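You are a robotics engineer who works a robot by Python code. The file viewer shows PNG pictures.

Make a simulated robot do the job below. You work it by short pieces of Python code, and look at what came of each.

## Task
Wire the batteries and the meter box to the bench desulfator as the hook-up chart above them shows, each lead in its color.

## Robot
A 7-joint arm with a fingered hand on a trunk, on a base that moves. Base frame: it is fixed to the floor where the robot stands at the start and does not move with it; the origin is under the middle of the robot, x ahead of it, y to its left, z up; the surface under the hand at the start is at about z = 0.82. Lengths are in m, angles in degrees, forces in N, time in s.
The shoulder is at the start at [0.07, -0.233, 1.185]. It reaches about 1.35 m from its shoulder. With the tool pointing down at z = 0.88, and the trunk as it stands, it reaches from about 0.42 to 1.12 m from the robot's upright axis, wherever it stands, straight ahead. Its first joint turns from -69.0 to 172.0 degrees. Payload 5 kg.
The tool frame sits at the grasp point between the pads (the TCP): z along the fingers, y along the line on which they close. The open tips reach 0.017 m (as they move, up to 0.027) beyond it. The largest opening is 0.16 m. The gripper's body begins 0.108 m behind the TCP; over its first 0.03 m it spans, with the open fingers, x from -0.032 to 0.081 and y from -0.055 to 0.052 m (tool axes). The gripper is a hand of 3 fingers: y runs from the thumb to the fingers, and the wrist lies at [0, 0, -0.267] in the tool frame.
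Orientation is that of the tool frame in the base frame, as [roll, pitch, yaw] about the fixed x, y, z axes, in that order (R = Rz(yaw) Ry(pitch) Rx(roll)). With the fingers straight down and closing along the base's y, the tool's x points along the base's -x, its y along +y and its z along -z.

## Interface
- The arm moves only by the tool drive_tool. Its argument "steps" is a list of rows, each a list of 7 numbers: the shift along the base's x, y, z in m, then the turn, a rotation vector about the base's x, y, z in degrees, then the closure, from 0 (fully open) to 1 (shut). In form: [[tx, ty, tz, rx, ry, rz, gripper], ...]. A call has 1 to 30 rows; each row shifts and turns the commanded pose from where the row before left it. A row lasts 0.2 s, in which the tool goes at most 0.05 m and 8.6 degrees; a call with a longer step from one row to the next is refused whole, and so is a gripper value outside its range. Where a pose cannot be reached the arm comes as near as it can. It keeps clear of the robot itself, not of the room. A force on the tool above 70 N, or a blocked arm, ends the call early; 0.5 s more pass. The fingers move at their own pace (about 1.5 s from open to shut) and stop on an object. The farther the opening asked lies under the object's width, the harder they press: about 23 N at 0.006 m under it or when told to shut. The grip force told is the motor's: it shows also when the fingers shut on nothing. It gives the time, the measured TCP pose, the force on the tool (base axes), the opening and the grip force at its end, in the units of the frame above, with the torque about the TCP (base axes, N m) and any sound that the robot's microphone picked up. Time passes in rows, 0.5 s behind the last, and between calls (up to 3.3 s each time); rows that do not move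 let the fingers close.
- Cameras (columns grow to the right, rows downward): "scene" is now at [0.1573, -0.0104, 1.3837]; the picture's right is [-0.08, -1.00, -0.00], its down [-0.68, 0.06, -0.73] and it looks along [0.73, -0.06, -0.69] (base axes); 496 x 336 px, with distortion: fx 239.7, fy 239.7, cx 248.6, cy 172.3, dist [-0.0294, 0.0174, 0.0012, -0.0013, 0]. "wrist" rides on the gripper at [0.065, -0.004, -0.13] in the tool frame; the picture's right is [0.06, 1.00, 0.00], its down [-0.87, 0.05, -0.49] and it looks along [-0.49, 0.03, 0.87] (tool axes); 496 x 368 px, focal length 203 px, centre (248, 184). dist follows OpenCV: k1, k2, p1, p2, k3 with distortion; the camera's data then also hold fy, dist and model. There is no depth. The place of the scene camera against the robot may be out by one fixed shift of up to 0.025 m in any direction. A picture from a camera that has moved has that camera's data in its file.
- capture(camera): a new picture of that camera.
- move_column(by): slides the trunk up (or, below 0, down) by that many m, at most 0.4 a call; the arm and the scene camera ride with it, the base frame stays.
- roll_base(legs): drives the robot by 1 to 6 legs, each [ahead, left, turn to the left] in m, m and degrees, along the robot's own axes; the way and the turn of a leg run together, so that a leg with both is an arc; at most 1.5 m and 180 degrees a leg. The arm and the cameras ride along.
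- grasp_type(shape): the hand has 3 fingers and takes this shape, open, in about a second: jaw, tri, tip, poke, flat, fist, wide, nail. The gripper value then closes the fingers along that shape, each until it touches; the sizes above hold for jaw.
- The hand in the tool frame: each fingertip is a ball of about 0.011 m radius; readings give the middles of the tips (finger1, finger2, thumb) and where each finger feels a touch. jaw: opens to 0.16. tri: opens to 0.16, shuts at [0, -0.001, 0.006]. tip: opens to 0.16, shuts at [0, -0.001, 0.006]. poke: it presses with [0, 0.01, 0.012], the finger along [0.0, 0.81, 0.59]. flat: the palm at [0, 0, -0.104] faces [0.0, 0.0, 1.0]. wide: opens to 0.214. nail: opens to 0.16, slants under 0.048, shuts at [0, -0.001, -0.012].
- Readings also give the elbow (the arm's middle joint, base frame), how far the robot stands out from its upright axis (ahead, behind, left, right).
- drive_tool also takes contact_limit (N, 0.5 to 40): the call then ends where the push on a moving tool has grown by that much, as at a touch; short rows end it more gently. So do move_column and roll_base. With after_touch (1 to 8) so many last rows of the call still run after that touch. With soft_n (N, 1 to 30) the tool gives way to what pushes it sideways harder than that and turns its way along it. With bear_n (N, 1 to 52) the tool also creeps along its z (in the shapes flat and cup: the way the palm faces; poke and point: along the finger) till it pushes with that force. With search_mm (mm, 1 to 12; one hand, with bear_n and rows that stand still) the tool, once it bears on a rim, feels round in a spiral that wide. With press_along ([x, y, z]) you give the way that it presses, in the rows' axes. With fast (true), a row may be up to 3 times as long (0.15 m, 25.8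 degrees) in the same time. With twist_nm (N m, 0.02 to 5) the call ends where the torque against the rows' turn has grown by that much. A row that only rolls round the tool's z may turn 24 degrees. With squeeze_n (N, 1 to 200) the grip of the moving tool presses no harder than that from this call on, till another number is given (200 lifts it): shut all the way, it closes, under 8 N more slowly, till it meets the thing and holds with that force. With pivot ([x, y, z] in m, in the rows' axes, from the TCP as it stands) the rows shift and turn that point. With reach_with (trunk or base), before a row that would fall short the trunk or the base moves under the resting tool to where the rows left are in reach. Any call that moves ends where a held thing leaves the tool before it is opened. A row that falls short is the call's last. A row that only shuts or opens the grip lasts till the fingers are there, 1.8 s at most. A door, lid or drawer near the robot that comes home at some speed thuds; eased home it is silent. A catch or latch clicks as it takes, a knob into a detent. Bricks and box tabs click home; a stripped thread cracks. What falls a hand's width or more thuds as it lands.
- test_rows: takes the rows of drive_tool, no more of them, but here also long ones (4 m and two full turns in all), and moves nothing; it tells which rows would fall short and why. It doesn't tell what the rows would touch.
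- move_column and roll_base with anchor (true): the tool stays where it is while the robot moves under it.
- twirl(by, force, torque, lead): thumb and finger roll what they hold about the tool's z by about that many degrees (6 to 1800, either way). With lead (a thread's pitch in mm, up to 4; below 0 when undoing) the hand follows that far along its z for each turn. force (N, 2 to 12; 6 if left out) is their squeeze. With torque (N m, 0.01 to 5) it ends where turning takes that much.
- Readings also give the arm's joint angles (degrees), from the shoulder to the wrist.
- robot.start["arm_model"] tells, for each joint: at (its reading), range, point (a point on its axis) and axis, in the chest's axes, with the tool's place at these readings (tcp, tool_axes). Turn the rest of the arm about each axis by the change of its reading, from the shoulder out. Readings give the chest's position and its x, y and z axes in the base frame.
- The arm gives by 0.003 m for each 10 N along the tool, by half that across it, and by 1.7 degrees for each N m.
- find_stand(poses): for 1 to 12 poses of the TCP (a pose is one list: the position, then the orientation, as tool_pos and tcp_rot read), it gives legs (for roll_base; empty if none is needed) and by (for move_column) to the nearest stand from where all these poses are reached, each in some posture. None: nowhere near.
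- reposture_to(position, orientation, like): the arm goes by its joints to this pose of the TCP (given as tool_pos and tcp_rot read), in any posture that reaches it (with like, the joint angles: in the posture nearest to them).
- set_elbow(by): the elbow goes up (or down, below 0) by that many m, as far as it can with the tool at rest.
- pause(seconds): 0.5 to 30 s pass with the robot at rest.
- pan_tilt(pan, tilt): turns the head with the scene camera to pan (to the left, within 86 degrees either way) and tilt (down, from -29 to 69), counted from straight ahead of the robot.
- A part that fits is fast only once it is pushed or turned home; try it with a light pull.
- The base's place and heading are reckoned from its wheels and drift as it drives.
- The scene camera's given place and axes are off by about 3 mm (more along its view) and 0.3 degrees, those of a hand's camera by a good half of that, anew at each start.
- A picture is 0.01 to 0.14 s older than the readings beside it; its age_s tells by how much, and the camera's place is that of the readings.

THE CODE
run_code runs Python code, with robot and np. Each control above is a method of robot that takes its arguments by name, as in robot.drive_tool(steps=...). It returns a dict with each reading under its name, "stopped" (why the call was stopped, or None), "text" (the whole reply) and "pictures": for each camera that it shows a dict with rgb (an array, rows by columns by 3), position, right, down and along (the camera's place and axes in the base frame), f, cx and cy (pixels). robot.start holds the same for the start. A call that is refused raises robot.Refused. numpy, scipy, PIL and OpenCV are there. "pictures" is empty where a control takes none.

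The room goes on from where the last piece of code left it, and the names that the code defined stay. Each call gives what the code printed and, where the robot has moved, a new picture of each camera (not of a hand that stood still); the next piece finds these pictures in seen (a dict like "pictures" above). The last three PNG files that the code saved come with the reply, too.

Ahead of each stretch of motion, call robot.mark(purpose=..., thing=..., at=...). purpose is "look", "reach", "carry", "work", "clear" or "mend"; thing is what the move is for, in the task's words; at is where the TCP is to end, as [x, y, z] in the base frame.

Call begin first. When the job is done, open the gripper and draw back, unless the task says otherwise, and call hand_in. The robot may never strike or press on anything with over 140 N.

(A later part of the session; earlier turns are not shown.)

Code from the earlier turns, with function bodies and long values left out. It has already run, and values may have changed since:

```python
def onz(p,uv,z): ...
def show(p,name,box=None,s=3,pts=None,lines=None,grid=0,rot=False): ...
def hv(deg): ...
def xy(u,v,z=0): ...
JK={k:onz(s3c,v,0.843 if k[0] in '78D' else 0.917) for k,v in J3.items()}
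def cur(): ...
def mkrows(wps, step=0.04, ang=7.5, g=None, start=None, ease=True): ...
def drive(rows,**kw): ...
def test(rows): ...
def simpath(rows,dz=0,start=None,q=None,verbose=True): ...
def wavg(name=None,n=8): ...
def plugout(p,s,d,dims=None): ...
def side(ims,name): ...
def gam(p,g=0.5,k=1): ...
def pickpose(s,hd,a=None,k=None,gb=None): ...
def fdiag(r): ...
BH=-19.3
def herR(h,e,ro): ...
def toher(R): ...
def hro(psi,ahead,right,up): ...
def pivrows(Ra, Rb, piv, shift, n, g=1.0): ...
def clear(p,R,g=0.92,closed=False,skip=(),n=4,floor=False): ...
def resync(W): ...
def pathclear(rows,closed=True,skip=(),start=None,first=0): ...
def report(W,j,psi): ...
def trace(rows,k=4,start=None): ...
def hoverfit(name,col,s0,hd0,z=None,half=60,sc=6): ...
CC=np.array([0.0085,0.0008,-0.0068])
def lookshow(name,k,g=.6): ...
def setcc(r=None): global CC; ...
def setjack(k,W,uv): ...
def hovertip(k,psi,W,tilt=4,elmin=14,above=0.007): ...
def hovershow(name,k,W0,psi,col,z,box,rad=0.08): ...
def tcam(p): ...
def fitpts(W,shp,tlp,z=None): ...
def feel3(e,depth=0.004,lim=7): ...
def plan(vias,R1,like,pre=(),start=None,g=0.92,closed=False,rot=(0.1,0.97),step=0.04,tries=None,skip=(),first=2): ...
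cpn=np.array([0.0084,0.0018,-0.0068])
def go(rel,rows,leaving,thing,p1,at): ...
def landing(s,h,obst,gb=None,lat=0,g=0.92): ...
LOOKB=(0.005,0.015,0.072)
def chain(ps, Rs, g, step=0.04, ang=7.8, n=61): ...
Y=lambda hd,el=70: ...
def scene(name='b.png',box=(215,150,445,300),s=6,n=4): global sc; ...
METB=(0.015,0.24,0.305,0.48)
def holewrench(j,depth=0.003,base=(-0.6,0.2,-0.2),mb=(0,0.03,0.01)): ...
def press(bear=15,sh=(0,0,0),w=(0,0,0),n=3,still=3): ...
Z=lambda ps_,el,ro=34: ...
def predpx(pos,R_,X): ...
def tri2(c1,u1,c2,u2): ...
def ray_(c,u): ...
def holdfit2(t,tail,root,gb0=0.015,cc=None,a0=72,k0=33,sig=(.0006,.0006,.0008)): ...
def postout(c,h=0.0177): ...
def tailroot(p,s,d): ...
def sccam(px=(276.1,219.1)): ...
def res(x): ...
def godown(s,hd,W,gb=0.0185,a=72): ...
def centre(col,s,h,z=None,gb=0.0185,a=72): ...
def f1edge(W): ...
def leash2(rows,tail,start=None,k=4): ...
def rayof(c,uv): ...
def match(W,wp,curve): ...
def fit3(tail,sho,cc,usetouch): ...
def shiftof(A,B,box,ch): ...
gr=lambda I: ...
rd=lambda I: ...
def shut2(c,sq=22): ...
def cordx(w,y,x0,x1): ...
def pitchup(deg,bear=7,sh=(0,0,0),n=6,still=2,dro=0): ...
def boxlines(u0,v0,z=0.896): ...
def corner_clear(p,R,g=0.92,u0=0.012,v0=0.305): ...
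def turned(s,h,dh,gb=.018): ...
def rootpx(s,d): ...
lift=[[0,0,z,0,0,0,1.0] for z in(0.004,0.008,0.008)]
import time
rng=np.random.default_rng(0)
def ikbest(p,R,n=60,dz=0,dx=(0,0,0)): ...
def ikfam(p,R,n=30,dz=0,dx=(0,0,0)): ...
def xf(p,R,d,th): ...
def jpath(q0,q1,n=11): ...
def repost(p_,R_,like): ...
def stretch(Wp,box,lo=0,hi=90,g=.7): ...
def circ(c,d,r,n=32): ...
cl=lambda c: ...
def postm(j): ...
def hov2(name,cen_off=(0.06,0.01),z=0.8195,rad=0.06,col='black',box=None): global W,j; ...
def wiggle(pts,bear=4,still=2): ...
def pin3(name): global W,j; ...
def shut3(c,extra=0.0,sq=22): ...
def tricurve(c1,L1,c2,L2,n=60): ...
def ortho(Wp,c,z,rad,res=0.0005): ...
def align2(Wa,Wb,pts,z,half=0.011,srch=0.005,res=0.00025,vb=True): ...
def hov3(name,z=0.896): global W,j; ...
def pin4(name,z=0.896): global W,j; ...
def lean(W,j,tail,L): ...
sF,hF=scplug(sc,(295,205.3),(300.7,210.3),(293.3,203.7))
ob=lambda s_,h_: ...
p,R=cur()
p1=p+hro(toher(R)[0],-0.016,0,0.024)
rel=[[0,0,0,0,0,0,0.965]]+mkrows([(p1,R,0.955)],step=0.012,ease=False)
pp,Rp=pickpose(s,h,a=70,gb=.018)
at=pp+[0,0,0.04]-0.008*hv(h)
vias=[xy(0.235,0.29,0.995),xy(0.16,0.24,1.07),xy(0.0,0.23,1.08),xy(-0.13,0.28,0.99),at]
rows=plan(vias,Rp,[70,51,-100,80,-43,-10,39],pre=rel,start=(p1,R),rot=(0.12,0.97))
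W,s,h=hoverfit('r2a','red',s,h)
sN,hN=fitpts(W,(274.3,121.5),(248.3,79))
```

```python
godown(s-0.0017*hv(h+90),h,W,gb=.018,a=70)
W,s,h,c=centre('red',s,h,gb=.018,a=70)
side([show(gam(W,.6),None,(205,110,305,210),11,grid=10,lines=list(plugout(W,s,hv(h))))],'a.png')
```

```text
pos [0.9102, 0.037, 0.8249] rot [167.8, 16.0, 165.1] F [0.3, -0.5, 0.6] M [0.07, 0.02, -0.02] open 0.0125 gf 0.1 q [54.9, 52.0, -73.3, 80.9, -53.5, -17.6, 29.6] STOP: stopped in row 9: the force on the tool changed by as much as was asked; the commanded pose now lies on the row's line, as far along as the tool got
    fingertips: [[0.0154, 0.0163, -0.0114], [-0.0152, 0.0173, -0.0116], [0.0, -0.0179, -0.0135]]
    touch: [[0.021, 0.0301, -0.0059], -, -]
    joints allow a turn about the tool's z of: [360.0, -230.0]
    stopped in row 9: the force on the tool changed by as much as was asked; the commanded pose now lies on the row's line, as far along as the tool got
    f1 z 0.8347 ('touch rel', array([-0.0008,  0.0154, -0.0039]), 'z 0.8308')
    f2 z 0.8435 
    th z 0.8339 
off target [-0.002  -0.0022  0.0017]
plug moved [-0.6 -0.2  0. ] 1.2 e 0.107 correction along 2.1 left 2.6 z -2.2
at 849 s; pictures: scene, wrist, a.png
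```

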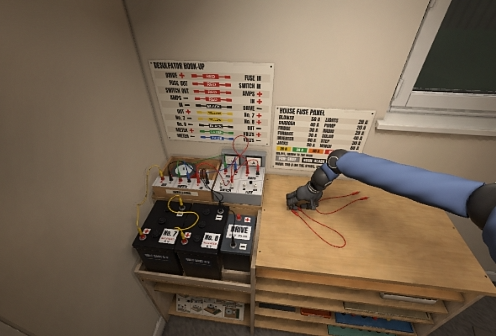

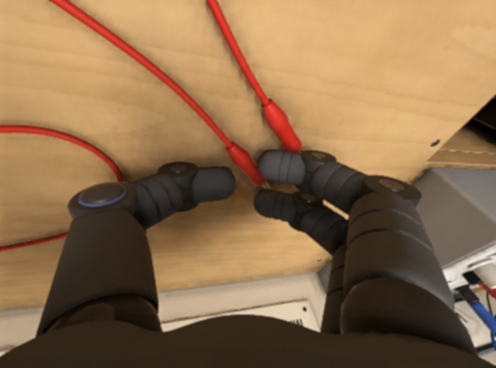

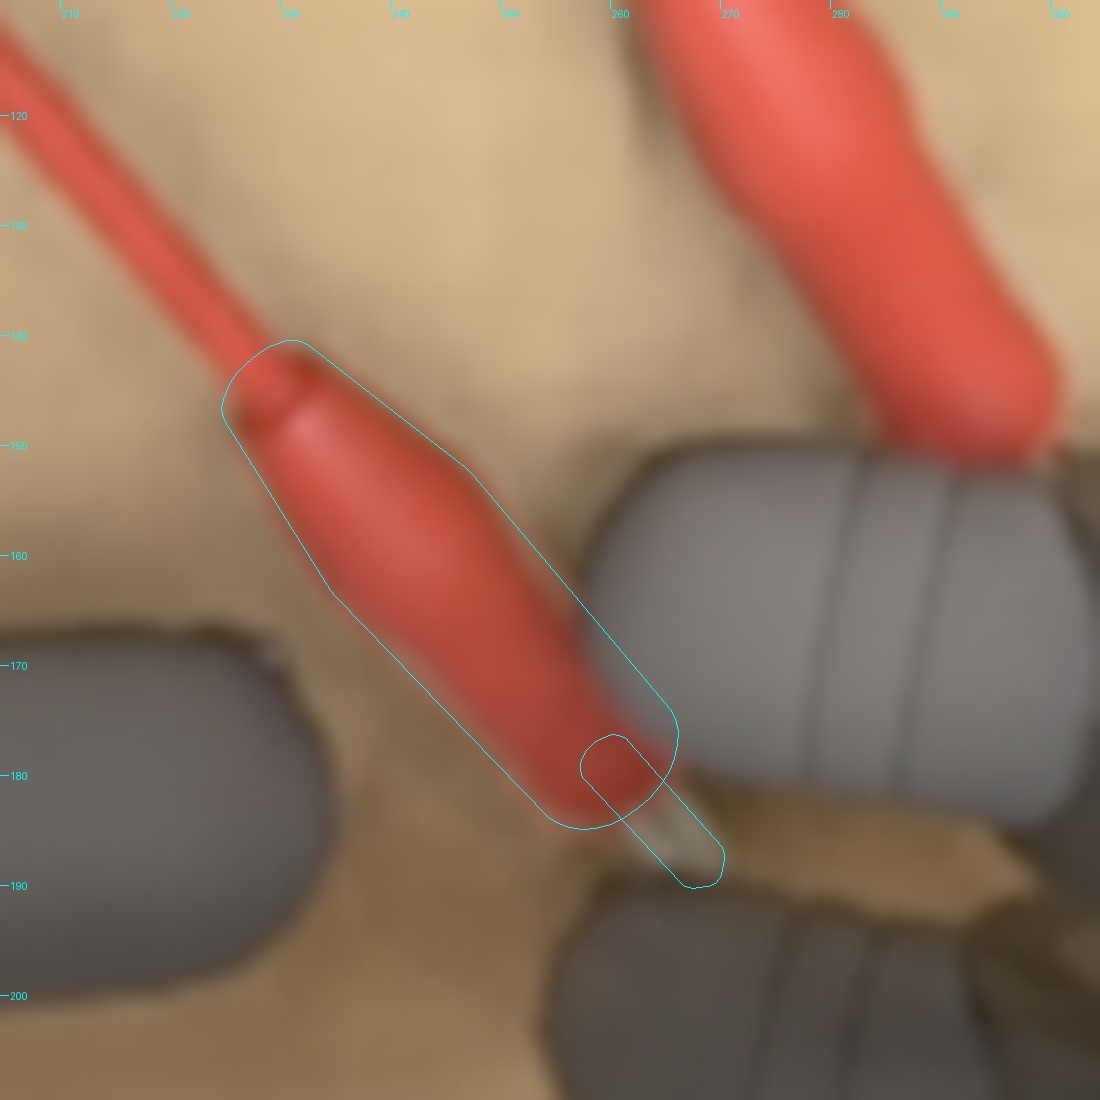

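```python
cc_=0.0016*hv(h)+0.0022*hv(h+90)
r=drive([[cc_[0]/2,cc_[1]/2,-0.0003,0,0,0,0.92],[cc_[0]/2,cc_[1]/2,-0.001,0,0,0,0.92],[0,0,-0.001,0,0,0,0.92]]);fdiag(r)
W,s,h,c=centre('red',s,h,gb=.018,a=70)
```

```text
pos [0.9102, 0.0405, 0.8246] rot [167.7, 16.0, 165.1] F [0.1, -1.6, 3.9] M [0.13, 0.05, 0.06] open 0.0126 gf 0.1 q [54.9, 51.7, -73.3, 80.7, -53.4, -17.7, 29.6] STOP: None
    fingertips: [[0.0147, 0.0156, -0.0125], [-0.0152, 0.0173, -0.0116], [0.0, -0.0179, -0.0135]]
    touch: [[0.0208, 0.029, -0.0077], -, -]
    joints allow a turn about the tool's z of: [360.0, -230.0]
    f1 z 0.8355 ('touch rel', array([-0.0015,  0.015 , -0.0034]), 'z 0.8320')
    f2 z 0.8432 
    th z 0.8336 
plug moved [-0.1  0.2  0. ] -0.8 e 0.096 correction along 0.2 left 0.6 z -1.3
at 850 s; pictures: scene, wrist
```

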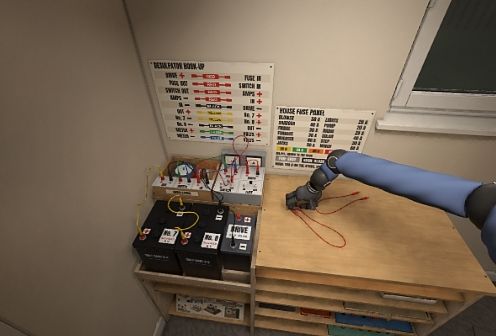

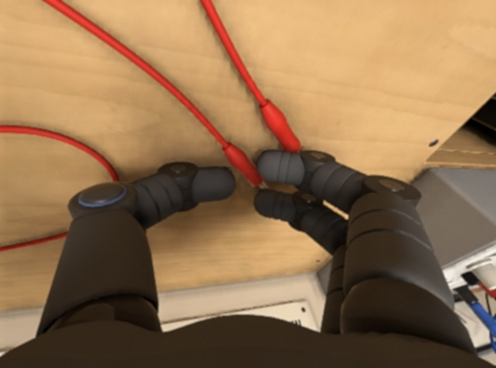

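```python
cc_=0.0006*hv(h)-0.0004*hv(h+90)
r=drive([[cc_[0],cc_[1],-0.0003,0,0,0,0.95],[0,0,-0.0007,0,0,0,0.95]],squeeze_n=22);fdiag(r)
```

```text
pos [0.9121, 0.0419, 0.8225] rot [167.7, 16.0, 165.1] F [0.8, -1.3, 4.8] M [0.16, 0.09, -0.01] open 0.005 gf 2.2 q [54.9, 51.6, -73.3, 80.5, -53.4, -17.6, 29.6] STOP: None
    fingertips: [[0.0156, 0.0119, -0.0127], [-0.0154, 0.0118, -0.0119], [0.0004, -0.0128, -0.0139]]
    touch: [[0.0194, 0.0222, -0.0075], -, [0.0067, -0.0055, -0.0074]]
    joints allow a turn about the tool's z of: [360.0, -230.0]
    f1 z 0.8326 ('touch rel', array([ 0.0001,  0.0115, -0.0038]), 'z 0.8287')
    f2 z 0.8403 
    th z 0.8328 ('touch rel', array([-0.0024,  0.0094, -0.0063]), 'z 0.8265')
at 851 s; pictures: scene, wrist
```

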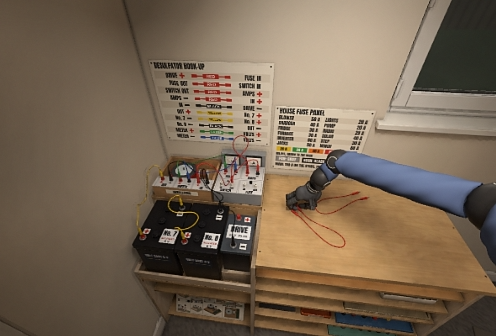

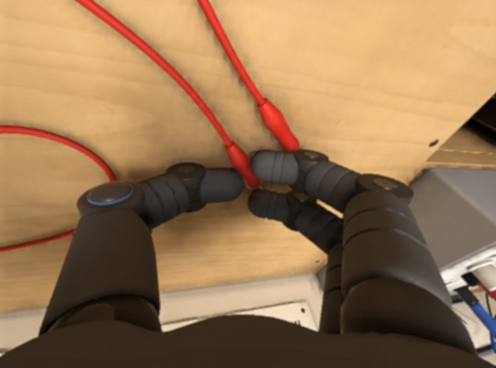

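```python
r=drive([[0,0,-0.0005,0,0,0,0.98],[0,0,-0.0002,0,0,0,1.0],[0,0,0,0,0,0,1.0],[0,0,0,0,0,0,1.0],[0,0,0,0,0,0,1.0]],squeeze_n=22);fdiag(r);ft=np.array(r['fingertips']);print('GAP %.4f'%(ft[0,1]-ft[2,1]))
W=wavg('r2b',10)
side([show(gam(W,.6),None,(215,125,305,205),12,grid=5)],'a.png')
```

```text
pos [0.9122, 0.0415, 0.822] rot [167.5, 15.8, 164.9] F [0.7, -2.6, 6.7] M [0.24, 0.14, 0.0] open 0.0 gf 22.3 q [54.8, 51.6, -73.2, 80.4, -53.4, -17.4, 29.5] STOP: None
    mean force: [0.9, -2.5, 6.55]
    fingertips: [[0.0154, 0.0124, -0.0119], [-0.0155, 0.0028, -0.0155], [0.0005, -0.0092, -0.0149]]
    touch: [[0.0135, 0.0117, -0.0084], -, [0.005, -0.0021, -0.0085]]
    joints allow a turn about the tool's z of: [360.0, -230.0]
    f1 z 0.8316 ('touch rel', array([ 0.0027, -0.0007, -0.0029]), 'z 0.8287')
    f2 z 0.8414 
    th z 0.8339 ('touch rel', array([-0.0008,  0.0088, -0.0058]), 'z 0.8282')
GAP 0.0216
at 852 s; pictures: scene, wrist, a.png
```

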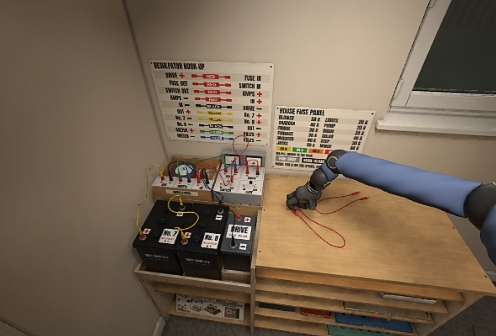

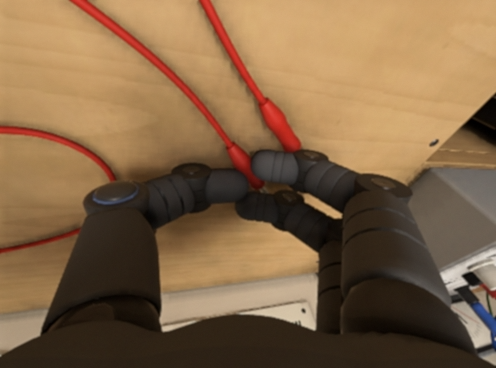

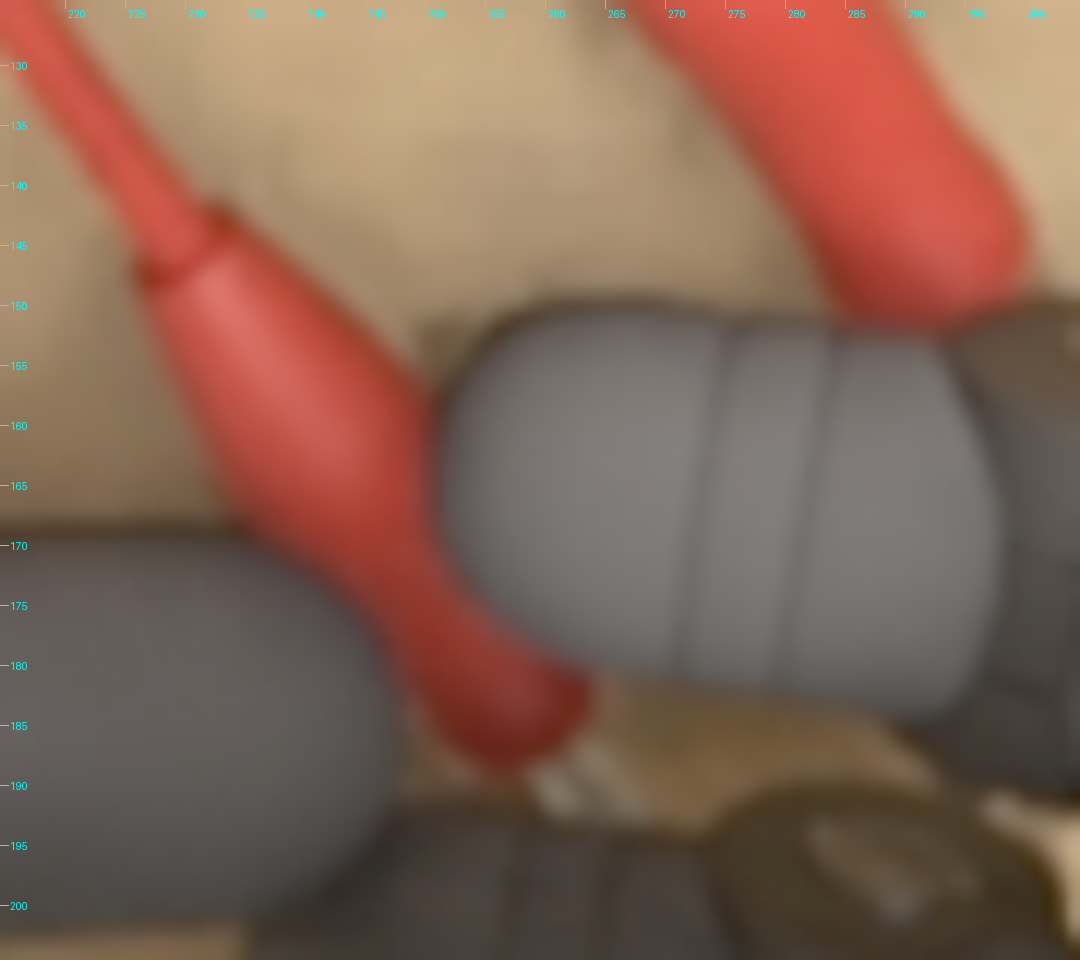

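```python
k='FUI';psb=24;psi=psb+BH;Rl=herR(psi,21,34);pl=JK[k]+[0,0,0.032]-Rl@cpn+hro(psi,*LOOKB)
p,R=cur();p1=p+[0,0,0.02]
ps=[p1,xy(-0.18,0.29,0.95),xy(-0.17,0.25,1.12),xy(-0.14,0.21,1.27),xy(-0.115,0.19,1.345)]
Rs=[R,Y(48,72),Y(70,78),Y(92,86),Y(105,92)]
rows=chain(ps,Rs,1.0);q,w=simpath(lift+rows,verbose=False);print(len(rows),np.round(q),w);test(lift+rows)
t0=time.time();out=[]
while time.time()-t0<25:
    a1=rng.uniform(-70,-40);e1=rng.uniform(65,90);a2=rng.uniform(-50,0);e2=rng.uniform(45,75);a3=rng.uniform(-10,25);e3=rng.uniform(28,50)
    ps2=[ps[-1],xy(-0.075,0.205,1.27),xy(-0.01,0.245,1.18),xy(0.06,0.31,1.10),pl]
    Rs2=[Rs[-1],Z(a1,e1,40),Z(a2,e2,42),Z(a3,e3,38),Rl]
    rows2=chain(ps2,Rs2,1.0);q2,w=simpath(rows2,start=(ps[-1],Rs[-1]),q=q,verbose=False)
    out.append((-1000*w[0]+min(w[1],12)-0.5*len(rows2)-0.02*a2,np.round([a1,e1,a2,e2,a3,e3]),len(rows2),np.round(q2),np.round(w,3),rows2))
out.sort(key=lambda x:-x[0]);print(len(out))
for o in out[:4]:print(o[:5])
rows2=out[0][5];test(lift+rows+rows2);print(pathclear(rows2,True,(),(ps[-1],Rs[-1]),0)[1])
```

```text
15 [ 134.   39. -132.  101.  -75.   29.    4.] (np.float64(8.228583236882125e-16), np.float64(9.359639484551721))
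18 every row is in reach
fingertips at the last pose, as now bent (base frame): [[0.786, 0.118, 1.355], [0.812, 0.136, 1.359], [0.813, 0.116, 1.359]]
293
(np.float64(2.7642069363662625), array([-53.,  87., -29.,  68.,   0.,  43.]), 17, array([  83.,   39., -125.,   96.,   17.,  -50., -135.]), array([ 0.   , 10.684]))
(np.float64(2.4782202650985625), array([-63.,  89., -37.,  62.,  -1.,  37.]), 18, array([  84.,   38., -127.,   96.,   17.,  -50., -134.]), array([ 0.   , 10.742]))
(np.float64(2.3983390777623406), array([-57.,  81., -27.,  52.,   8.,  36.]), 17, array([  83.,   39., -125.,   96.,   17.,  -50., -135.]), array([ 0.   , 10.367]))
(np.float64(2.368075136748392), array([-60.,  87., -35.,  60.,  11.,  31.]), 18, array([  82.,   39., -124.,   96.,   17.,  -50., -136.]), array([ 0.   , 10.668]))
18 every row is in reach
fingertips at the last pose, as now bent (base frame): [[1.031, 0.241, 1.018], [1.018, 0.264, 1.0], [1.026, 0.267, 1.018]]
('SWOplug', (0.0675, 'f2d'))
at 852 s; pictures: scene, wrist
```

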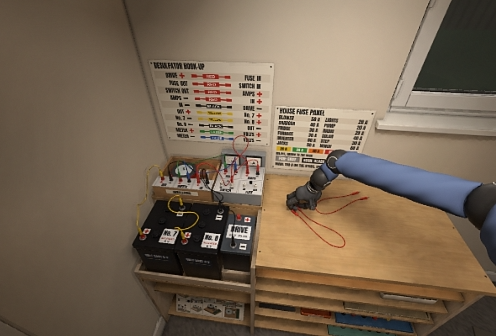

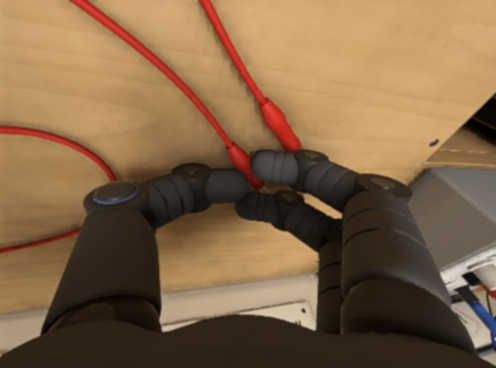

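```python
robot.mark(purpose="carry", thing="red lead to FUSE IN", at=list(map(float,JK[k]+[0,0,0.03])))
r=drive(lift+rows)
W=wavg('r2hang',4)
```

```text
pos [0.8027, 0.1224, 1.344] rot [-178.6, -1.4, -129.8] F [0.4, -0.5, -0.1] M [0.02, -0.02, 0.04] open 0.0 gf 15.6 q [128.6, 43.3, -121.5, 102.3, -82.7, 24.0, 2.4] STOP: None
    fingertips: [[0.015, 0.0114, -0.0105], [-0.015, 0.0046, -0.0152], [0.0005, -0.0104, -0.013]]
    touch: [[0.0115, 0.0043, -0.0074], -, [0.0051, -0.0031, -0.0077]]
    joints allow a turn about the tool's z of: [170.0, -180.0]
at 858 s; pictures: scene, wrist
```

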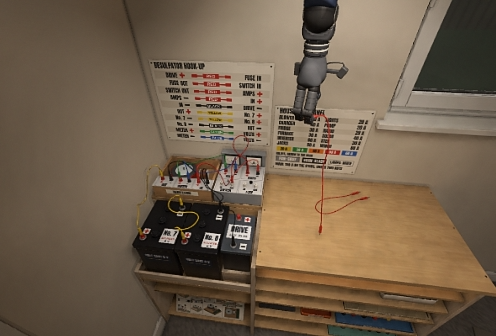

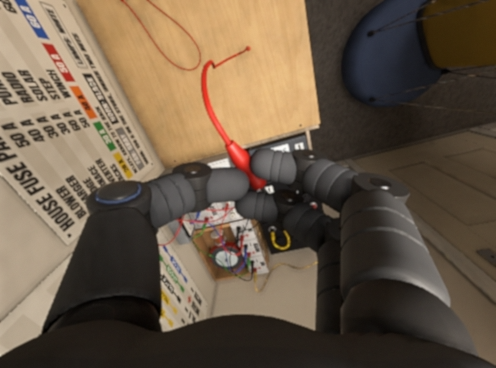

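```python
p,R=cur();t0=time.time();out=[]
while time.time()-t0<20:
    a1=rng.uniform(-70,-40);e1=rng.uniform(65,90);a2=rng.uniform(-50,0);e2=rng.uniform(45,75);a3=rng.uniform(-10,25);e3=rng.uniform(28,50)
    ps2=[p,xy(-0.075,0.205,1.27),xy(-0.01,0.245,1.18),xy(0.06,0.31,1.10),pl]
    Rs2=[R,Z(a1,e1,40),Z(a2,e2,42),Z(a3,e3,38),Rl]
    rows2=chain(ps2,Rs2,1.0);q2,w=simpath(rows2,verbose=False)
    out.append((-1000*w[0]+min(w[1],12)-0.5*len(rows2)-0.02*a2,np.round([a1,e1,a2,e2,a3,e3]),len(rows2),np.round(q2),np.round(w,3),rows2))
out.sort(key=lambda x:-x[0]);print(len(out))
for o in out[:4]:print(o[:5])
rows2=out[0][5];test(rows2);simpath(rows2)
```

```text
254
(np.float64(0.818801302770146), array([-51.,  88., -22.,  70.,   4.,  42.]), 17, array([  83.,   39., -125.,   96.,   18.,  -50., -135.]), array([0.   , 8.879]))
(np.float64(0.7452462779597844), array([-52.,  88., -17.,  65.,  11.,  35.]), 17, array([  82.,   39., -124.,   96.,   18.,  -50., -136.]), array([0.   , 8.913]))
(np.float64(0.694664155617227), array([-54.,  87., -15.,  52.,   8.,  40.]), 17, array([  82.,   39., -124.,   96.,   18.,  -50., -136.]), array([0.   , 8.893]))
(np.float64(0.6776941148880995), array([-50.,  86., -23.,  70.,  -6.,  49.]), 17, array([  83.,   39., -125.,   96.,   18.,  -50., -135.]), array([0.   , 8.714]))
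17 every row is in reach
fingertips at the last pose, as now bent (base frame): [[1.035, 0.242, 1.019], [1.023, 0.265, 1.001], [1.031, 0.268, 1.019]]
   [ 131.   40. -130.  102.  -75.   26.    0.] 0.0 9
   [ 129.   39. -130.  101.  -72.   25.   -6.] 0.0 12
   [ 126.   37. -130.  101.  -70.   23.  -12.] 0.0 14
   [ 124.   35. -130.  100.  -69.   19.  -18.] 0.0 15
   [ 122.   33. -129.  100.  -69.   14.  -22.] 0.0 15
   [ 120.   31. -129.  101.  -69.    8.  -25.] 0.0 15
   [ 118.   30. -129.  102.  -68.    1.  -28.] 0.0 16
   [ 116.   28. -129.  102.  -68.   -6.  -31.] 0.0 16
   [ 114.   27. -128.  103.  -68.  -14.  -34.] 0.0 16
   [ 111.   27. -127.  103.  -67.  -22.  -38.] 0.0 17
   [ 108.   28. -126.  104.  -65.  -31.  -43.] 0.0 19
   [ 104.   29. -124.  104.  -62.  -40.  -51.] 0.0 22
   [  99.   32. -122.  104.  -54.  -49.  -64.] 0.0 25
   [  94.   36. -121.  103.  -38.  -55.  -82.] 0.0 26
   [  91.   38. -125.  102.  -14.  -57. -104.] 0.0 22
   [  88.   38. -128.   98.    9.  -54. -124.] 0.0 19
   [  83.   39. -125.   96.   18.  -50. -135.] 0.0 22
at 861 s; pictures: scene, wrist
```

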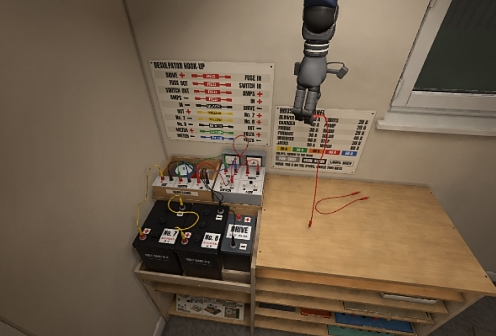

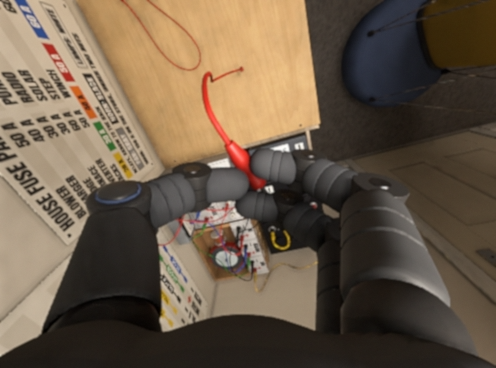

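```python
r=drive(rows2)
W=lookshow('r2look',k,g=.7)
```

```text
pos [1.0415, 0.259, 1.0087] rot [-124.0, -50.5, -57.5] F [0.2, -1.2, 0.3] M [-0.01, 0.0, 0.03] open 0.0 gf 9.9 q [94.3, 32.8, -142.2, 97.4, 17.7, -52.8, -120.6] STOP: None
    fingertips: [[0.015, 0.0114, -0.0105], [-0.0151, 0.0032, -0.0146], [0.0005, -0.0104, -0.013]]
    touch: [[0.0112, 0.0051, -0.0064], -, [0.0044, -0.0033, -0.0074]]
    joints allow a turn about the tool's z of: [360.0, -50.0]
jack predicted [281.3042 239.609 ]
at 867 s; pictures: scene, wrist, a.png
```

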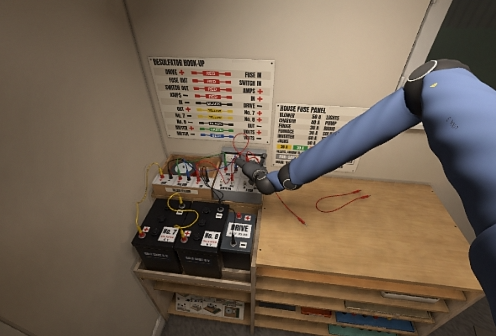

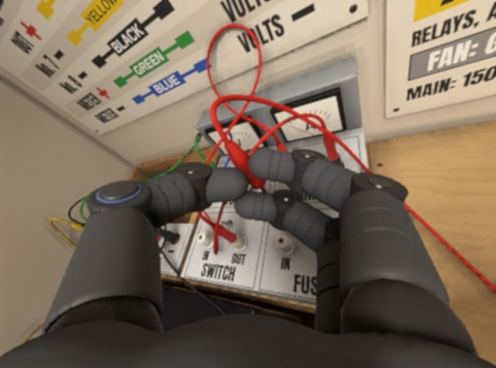

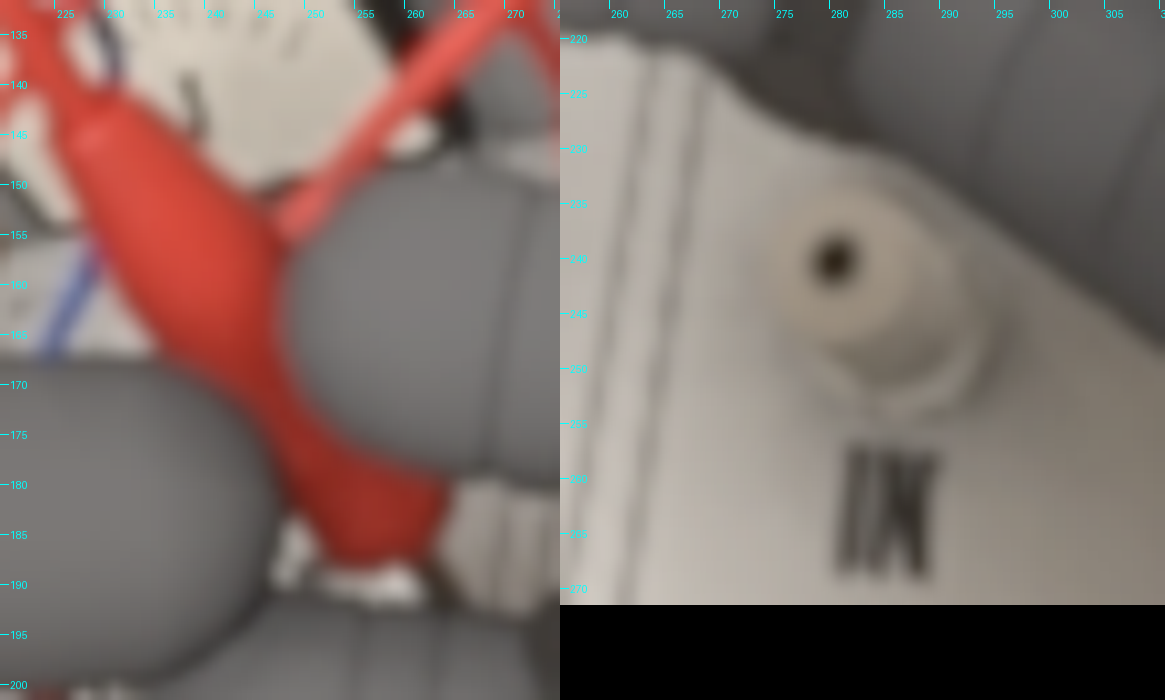

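```python
setcc();HS,HD=holdfit2(tcam(W),np.array((228.0,143.0)),np.array((261.0,187.0)),gb0=.016)
setjack(k,W,(280.5,240.2));W0=W
rows,ph,Ri=hovertip(k,psi,W,tilt=3,elmin=19,above=0.011)
rows=mkrows([(ph+hro(psi,-0.0015,-0.0008,0.02),Ri),(ph+hro(psi,-0.0015,-0.0008,0),Ri)],step=0.02,start=resync(W))
test(rows+mkrows([(ph+[0,0,-0.015],Ri),(ph+[0,0,-0.027],herR(psi,42,34))],start=(ph,Ri)))
r=drive(rows)
W,j,e=hovershow('r2h',k,W0,psi,'red',0.896,METB,0.08)
MK=[onz(W0,uv,0.896) for uv in((285.5,263),(238,259),(218,271),(303,283))];print(align2(W0,W,MK,0.896))
```

```text
hold [ 0.0084  0.0014 -0.0063 76.4251 34.1229  0.0156] res [ 0.8  1.   0.4 -0.1 -0.2  0.1 -0.3  0.2] tip [-0.0171  0.0187  0.0011]
FUI moved mm [-0.3  1.   0. ]
el 19 [('boxes', (-0.0001, 'f2p')), ('FUO', (0.0072, 'f1m')), ('fuse', (0.015, 'f1m')), ('SWOplug', (0.0174, 'thm'))]
10 every row is in reach
fingertips at the last pose, as now bent (base frame): [[1.031, 0.262, 0.933], [1.012, 0.284, 0.92], [1.027, 0.287, 0.934]]
pos [1.0343, 0.2791, 0.9459] rot [-122.0, -51.5, -59.4] F [-0.7, 0.0, 0.1] M [0.05, -0.07, 0.02] open 0.0 gf 5.7 q [79.9, 34.2, -131.0, 91.6, 27.8, -51.8, -137.3] STOP: None
    fingertips: [[0.015, 0.0114, -0.0105], [-0.0148, 0.0036, -0.0135], [0.0003, -0.0099, -0.012]]
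    touch: [[0.011, 0.0041, -0.0046], [-0.0075, 0.0045, -0.0091], [0.0048, -0.0026, -0.008]]
    joints allow a turn about the tool's z of: [360.0, -50.0]
align mm [ 0.55 -0.03 -0.06] ncc 0.94 n 4525
tip->jack ahead 1.1 right 1.5 down 8.9 mm pin lean ahead -5.6 right 0.1 deg
  patch [0.097 0.333] [-0.15  0.32] ncc 0.67
  patch [0.157 0.333] [ 0.47 -0.17] ncc 0.90
  patch [0.182 0.317] [ 0.39 -0.4 ] ncc 0.97
  patch [0.077 0.316] [0.32 0.15] ncc 0.90
[ 0.0004 -0.0002  0.    ]
at 869 s; pictures: scene, wrist, a.png
```

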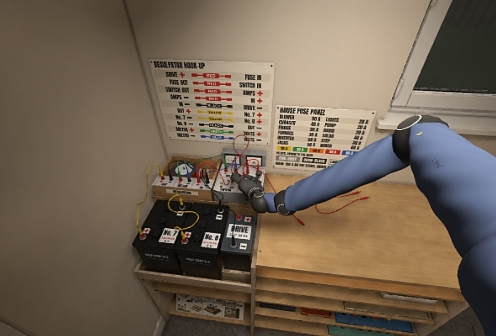

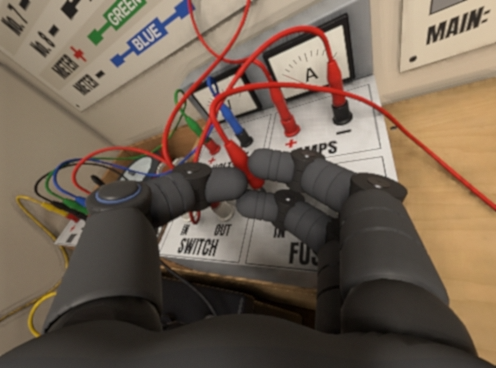

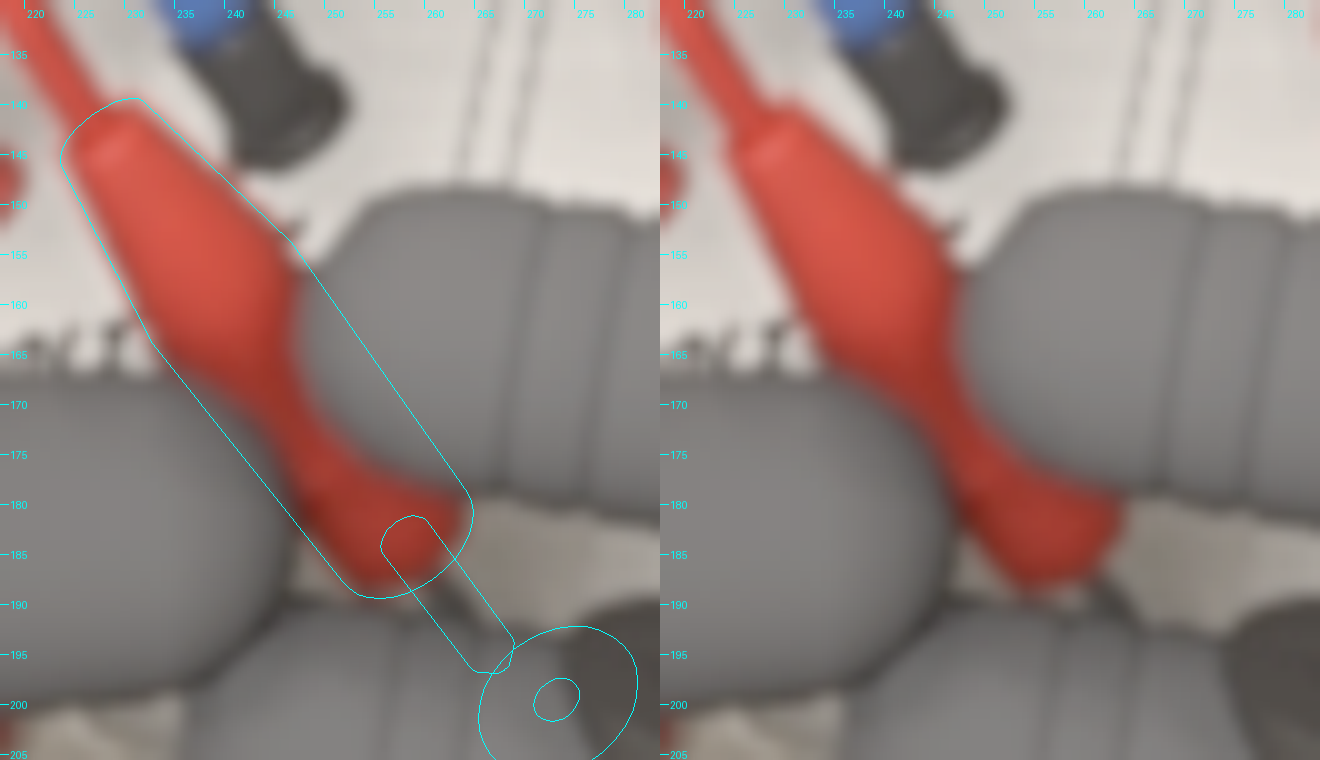

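```python
robot.mark(purpose="work", thing="red plug into FUSE IN", at=list(map(float,cur()[0]+[0,0,-0.025])))
r=feel3(e+hro(psi,-0.0014,-0.0006,0),0.002,5)
MK=MK[1:];e=hov3('r2f1');holewrench(j)
```

```text
pos [1.0333, 0.278, 0.9363] rot [-122.0, -51.5, -59.4] F [-0.3, -0.7, 1.0] M [0.02, 0.02, -0.01] open 0.0 gf 4.9 q [77.1, 35.0, -127.9, 90.7, 28.7, -50.7, -140.4] STOP: None
    fingertips: [[0.015, 0.0114, -0.0105], [-0.0152, 0.0045, -0.013], [0.0003, -0.0099, -0.012]]
    touch: [[0.0107, 0.0041, -0.0054], [-0.0141, 0.0173, -0.008], [0.0061, -0.003, -0.0075]]
    joints allow a turn about the tool's z of: [360.0, -50.0]
  patch [0.157 0.333] [-0.55 -0.07] ncc 0.90
  patch [0.182 0.317] [-0.64 -0.31] ncc 0.97
  patch [0.077 0.316] [-0.71  0.25] ncc 0.90
tip->jack ahead 2.0 right 1.1 down -0.8 mm pin lean ahead -5.6 right 0.1 deg
(np.float64(3.8), 'f2d')
F [ 0.3 -0.9  1.2] M at hole [ 0.053 -0.008 -0.027]
at 871 s; pictures: scene, wrist, a.png
```

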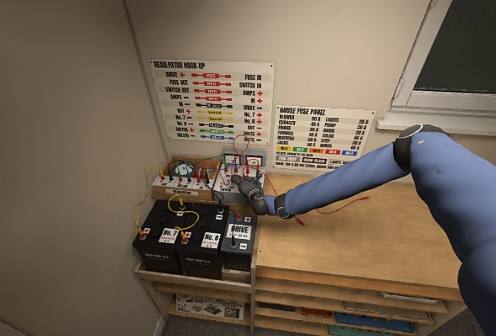

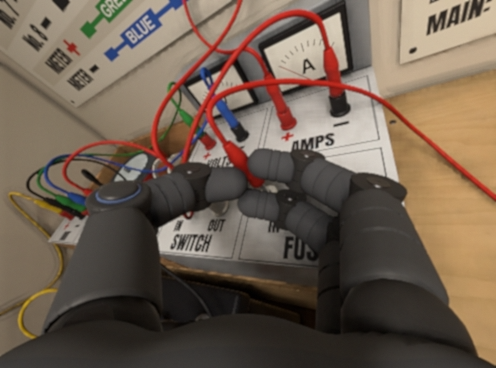

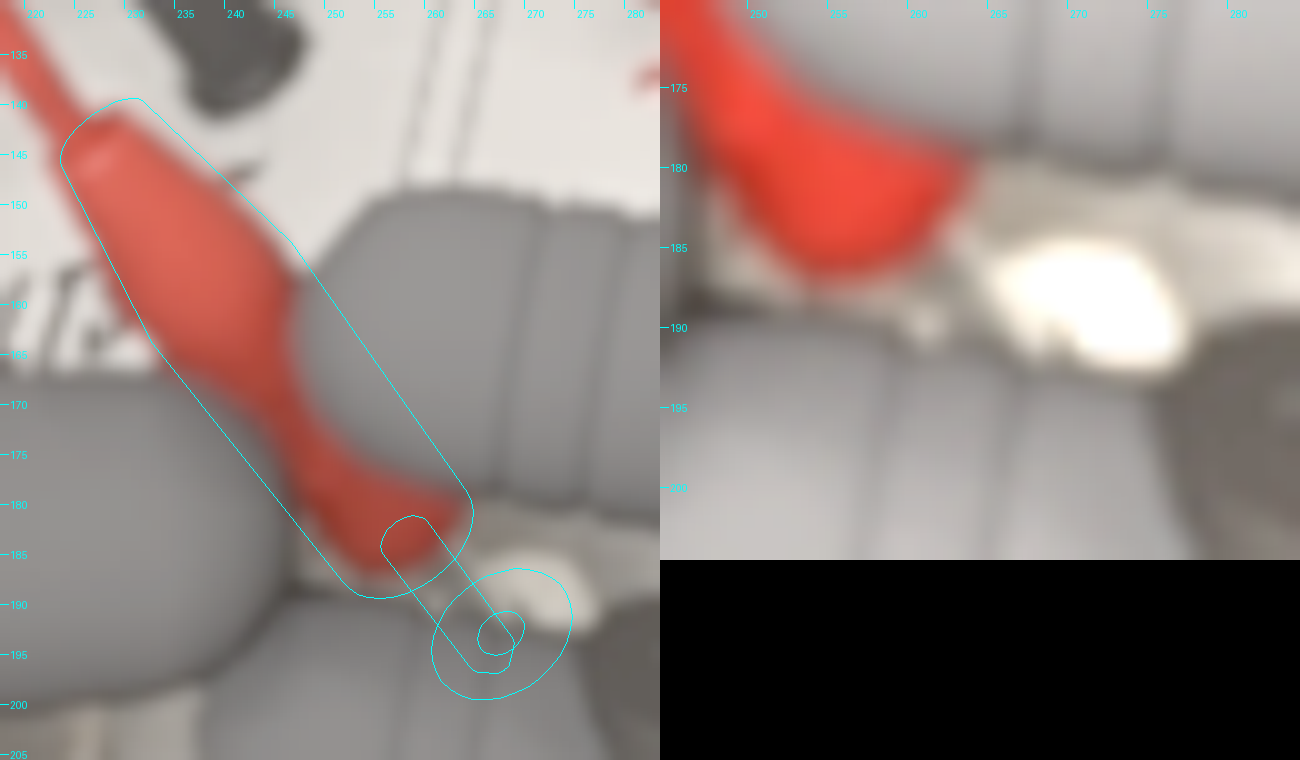

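```python
z0=cur()[0][2]
print(pitchup(11,3,sh=hro(psi,-0.0008,0,0),n=5,still=1));print('sank',(z0-cur()[0][2])*1e3)
e=hov3('r2f2');holewrench(j)
side([show(gam(W,.8),None,(218,130,284,206),10,grid=5,lines=postm(j)[:2]),show(gam(W,1),None,(245,170,285,205),16,grid=5)],'a.png')
```

```text
pos [1.0308, 0.2781, 0.9326] rot [-135.8, -45.7, -49.0] F [2.3, -0.7, 3.8] M [-0.05, -0.05, 0.05] open 0.0 gf 14.3 q [77.8, 37.8, -118.6, 92.8, 3.5, -47.9, -128.8] STOP: None
    fingertips: [[0.015, 0.0107, -0.0109], [-0.0154, 0.004, -0.0142], [-0.0004, -0.0097, -0.013]]
    touch: [[0.0114, 0.004, -0.0045], -, [0.0057, -0.0044, -0.006]]
    joints allow a turn about the tool's z of: [330.0, -70.0]
False
sank 3.7000000000000366
  patch [0.157 0.333] [-0.41 -1.18] ncc 0.85
  patch [0.182 0.317] [-0.5  -1.42] ncc 0.94
  patch [0.077 0.316] [-0.25 -0.71] ncc 0.73
tip->jack ahead 7.2 right 2.0 down -2.0 mm pin lean ahead -16.2 right -0.1 deg
(np.float64(6.9), 'f2d')
F [ 2.9 -0.9  4. ] M at hole [ 0.007 -0.026  0.011]
at 872 s; pictures: scene, wrist, a.png
```

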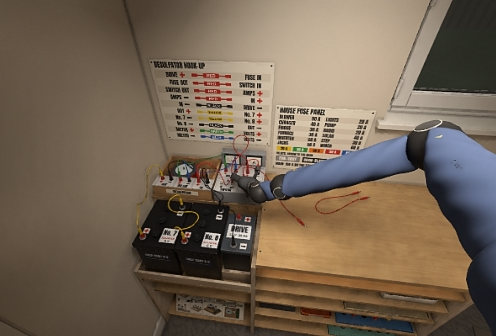

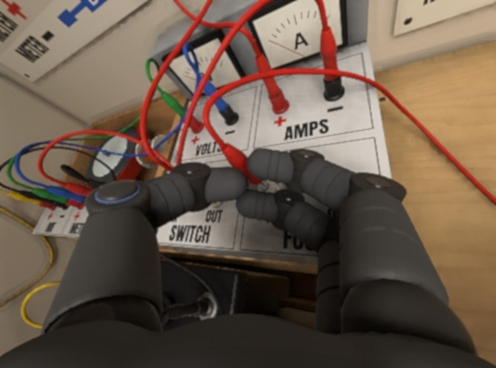

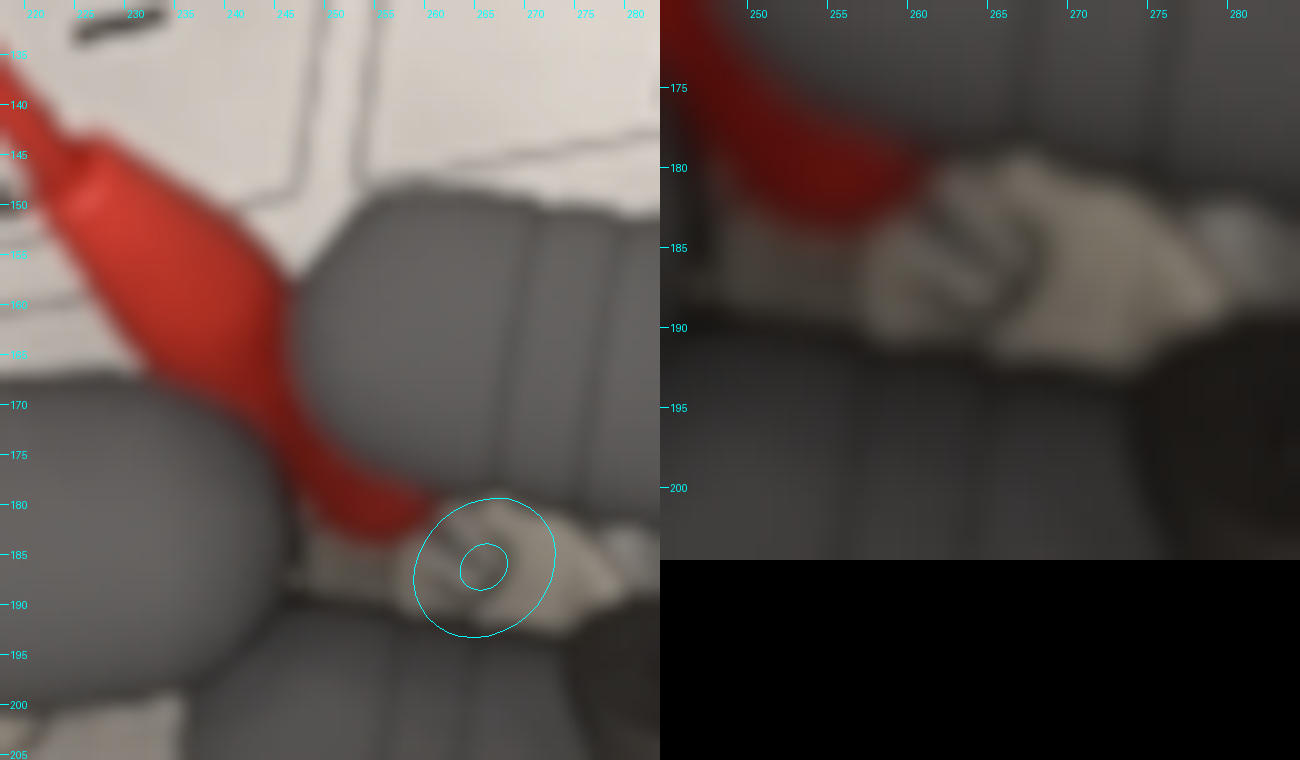

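```python
setcc();HS,HD=holdfit2(tcam(W),np.array((224.7,146.7)),np.array((258.5,182.8)),gb0=.014,a0=62)
j=onz(W,(264.6,186.2),JK[k][2]);report(W,j,psi);print(toher(cur()[1]),(HS-CC)@HD)
for L in(0.052,0.055):lean(W,j,np.array((224.7,146.7)),L)
cp=HS-(HS-CC)@HD*HD;gbn=(HS-CC)@HD;pw=W['tp']+W['tR']@cp;print((j-pw)@hv(psi),(j-pw)@hv(psi-90),pw[2]-j[2])
for el in(34,38,42,46):
    R2=herR(psi,el,34);pb=j+[0,0,0.015]-R2@cp;print(el,clear(pb,R2,closed=True,skip=(k,),n=3),clear(pb,R2,g=0.965,skip=(k,),n=2))
```

```text
hold [ 0.0082  0.0002 -0.0059 64.1688 35.1089  0.0139] res [-0.1 -0.2 -0.1 -0.   0.  -0.   0.  -0. ] tip [-0.0138  0.0157  0.0071]
tip->jack ahead 0.4 right 1.6 down -1.2 mm pin lean ahead -4.1 right 0.8 deg
[ 4.6483 30.0464 34.2288] 0.013850513481927899
L 52 top leans ahead 7.7 right -4.1 deg
L 55 top leans ahead 3.5 right -2.4 deg
-0.0016973804108451715 0.002024584064547934 0.028534585160379544
34 [('boxes', (0.0012, 'f2m')), ('FUO', (0.0032, 'f1m')), ('fuse', (0.014, 'f1d'))] [('boxes', (-0.0045, 'f2m')), ('FUO', (0.0009, 'f1m'))]
38 [('boxes', (0.0034, 'f2m')), ('FUO', (0.0044, 'f1m')), ('fuse', (0.0144, 'f1d'))] [('boxes', (-0.002, 'f2m')), ('FUO', (0.0022, 'f1m'))]
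42 [('FUO', (0.0056, 'f1m')), ('boxes', (0.0057, 'f2m')), ('fuse', (0.0147, 'f1d'))] [('boxes', (0.0006, 'f2m')), ('FUO', (0.0036, 'f1m'))]
46 [('FUO', (0.0069, 'f1m')), ('boxes', (0.0081, 'f2m')), ('SWOplug', (0.0143, 'thm'))] [('boxes', (0.0033, 'f2m')), ('FUO', (0.005, 'f1m'))]
at 872 s; pictures: none, as the robot has not moved
```

```python
JK[k]=j.copy();W0=W;MK=[xy(0.182,0.317,0.896),xy(0.06,0.425,0.896),xy(0.157,0.333,0.896)]
p,R=resync(W);R2=herR(psi,43,toher(R)[2])
r=drive(pivrows(R,R2,cp,hro(psi,-0.002,0.001,-0.0015),4),contact_limit=14);holewrench(j)
z0=cur()[0][2]
def wl(pitch,roll=0):return tuple(pitch*hv(psi+90)+roll*hv(psi))
print(press(13,sh=hro(psi,0.0,0.0,0),w=wl(-2.5),n=4,still=4));print('sank',(z0-cur()[0][2])*1e3)
pin4('r2s1')
```

```text
pos [1.029, 0.2776, 0.9331] rot [-148.5, -37.5, -40.3] F [8.2, 0.9, 2.2] M [0.01, -0.22, 0.04] open 0.0 gf 21.8 q [78.8, 37.9, -110.1, 91.4, -22.5, -40.8, -116.5] STOP: None
    fingertips: [[0.015, 0.0107, -0.0109], [-0.0159, 0.0021, -0.0153], [-0.0004, -0.0097, -0.013]]
    touch: [[0.0106, 0.0029, -0.0033], -, [0.0048, -0.0038, -0.0063]]
    joints allow a turn about the tool's z of: [340.0, -80.0]
F [8.8 0.7 2.4] M at hole [ 0.013 -0.053 -0.039]
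pos [1.0288, 0.2765, 0.9271] rot [-146.6, -39.1, -41.6] F [7.4, -2.1, 14.8] M [-0.07, -0.2, -0.02] open 0.0 gf 22.6 q [78.1, 37.9, -111.5, 91.6, -17.9, -42.6, -118.8] STOP: None
    mean force: [7.25, 0.52, 10.49]
    fingertips: [[0.015, 0.0107, -0.0109], [-0.0159, 0.0021, -0.0153], [-0.0004, -0.0097, -0.013]]
    touch: [[0.011, 0.0039, -0.0041], -, [0.0051, -0.0047, -0.0066]]
    joints allow a turn about the tool's z of: [330.0, -80.0]
False
sank 6.000000000000005
  patch [0.182 0.317] [0.09 1.03] ncc 0.69
  patch [0.06  0.425] [0.33 0.94] ncc 0.98
  patch [0.157 0.333] [0.65 1.1 ] ncc 0.42
pinch rel jack mm: ahead 0.2 right -1.0 up 22.7 (np.float64(7.6), 'f2d')
F [ 8.  -2.3 15. ] M at hole [ 0.055 -0.09  -0.075]
at 875 s; pictures: scene, wrist, a.png
```

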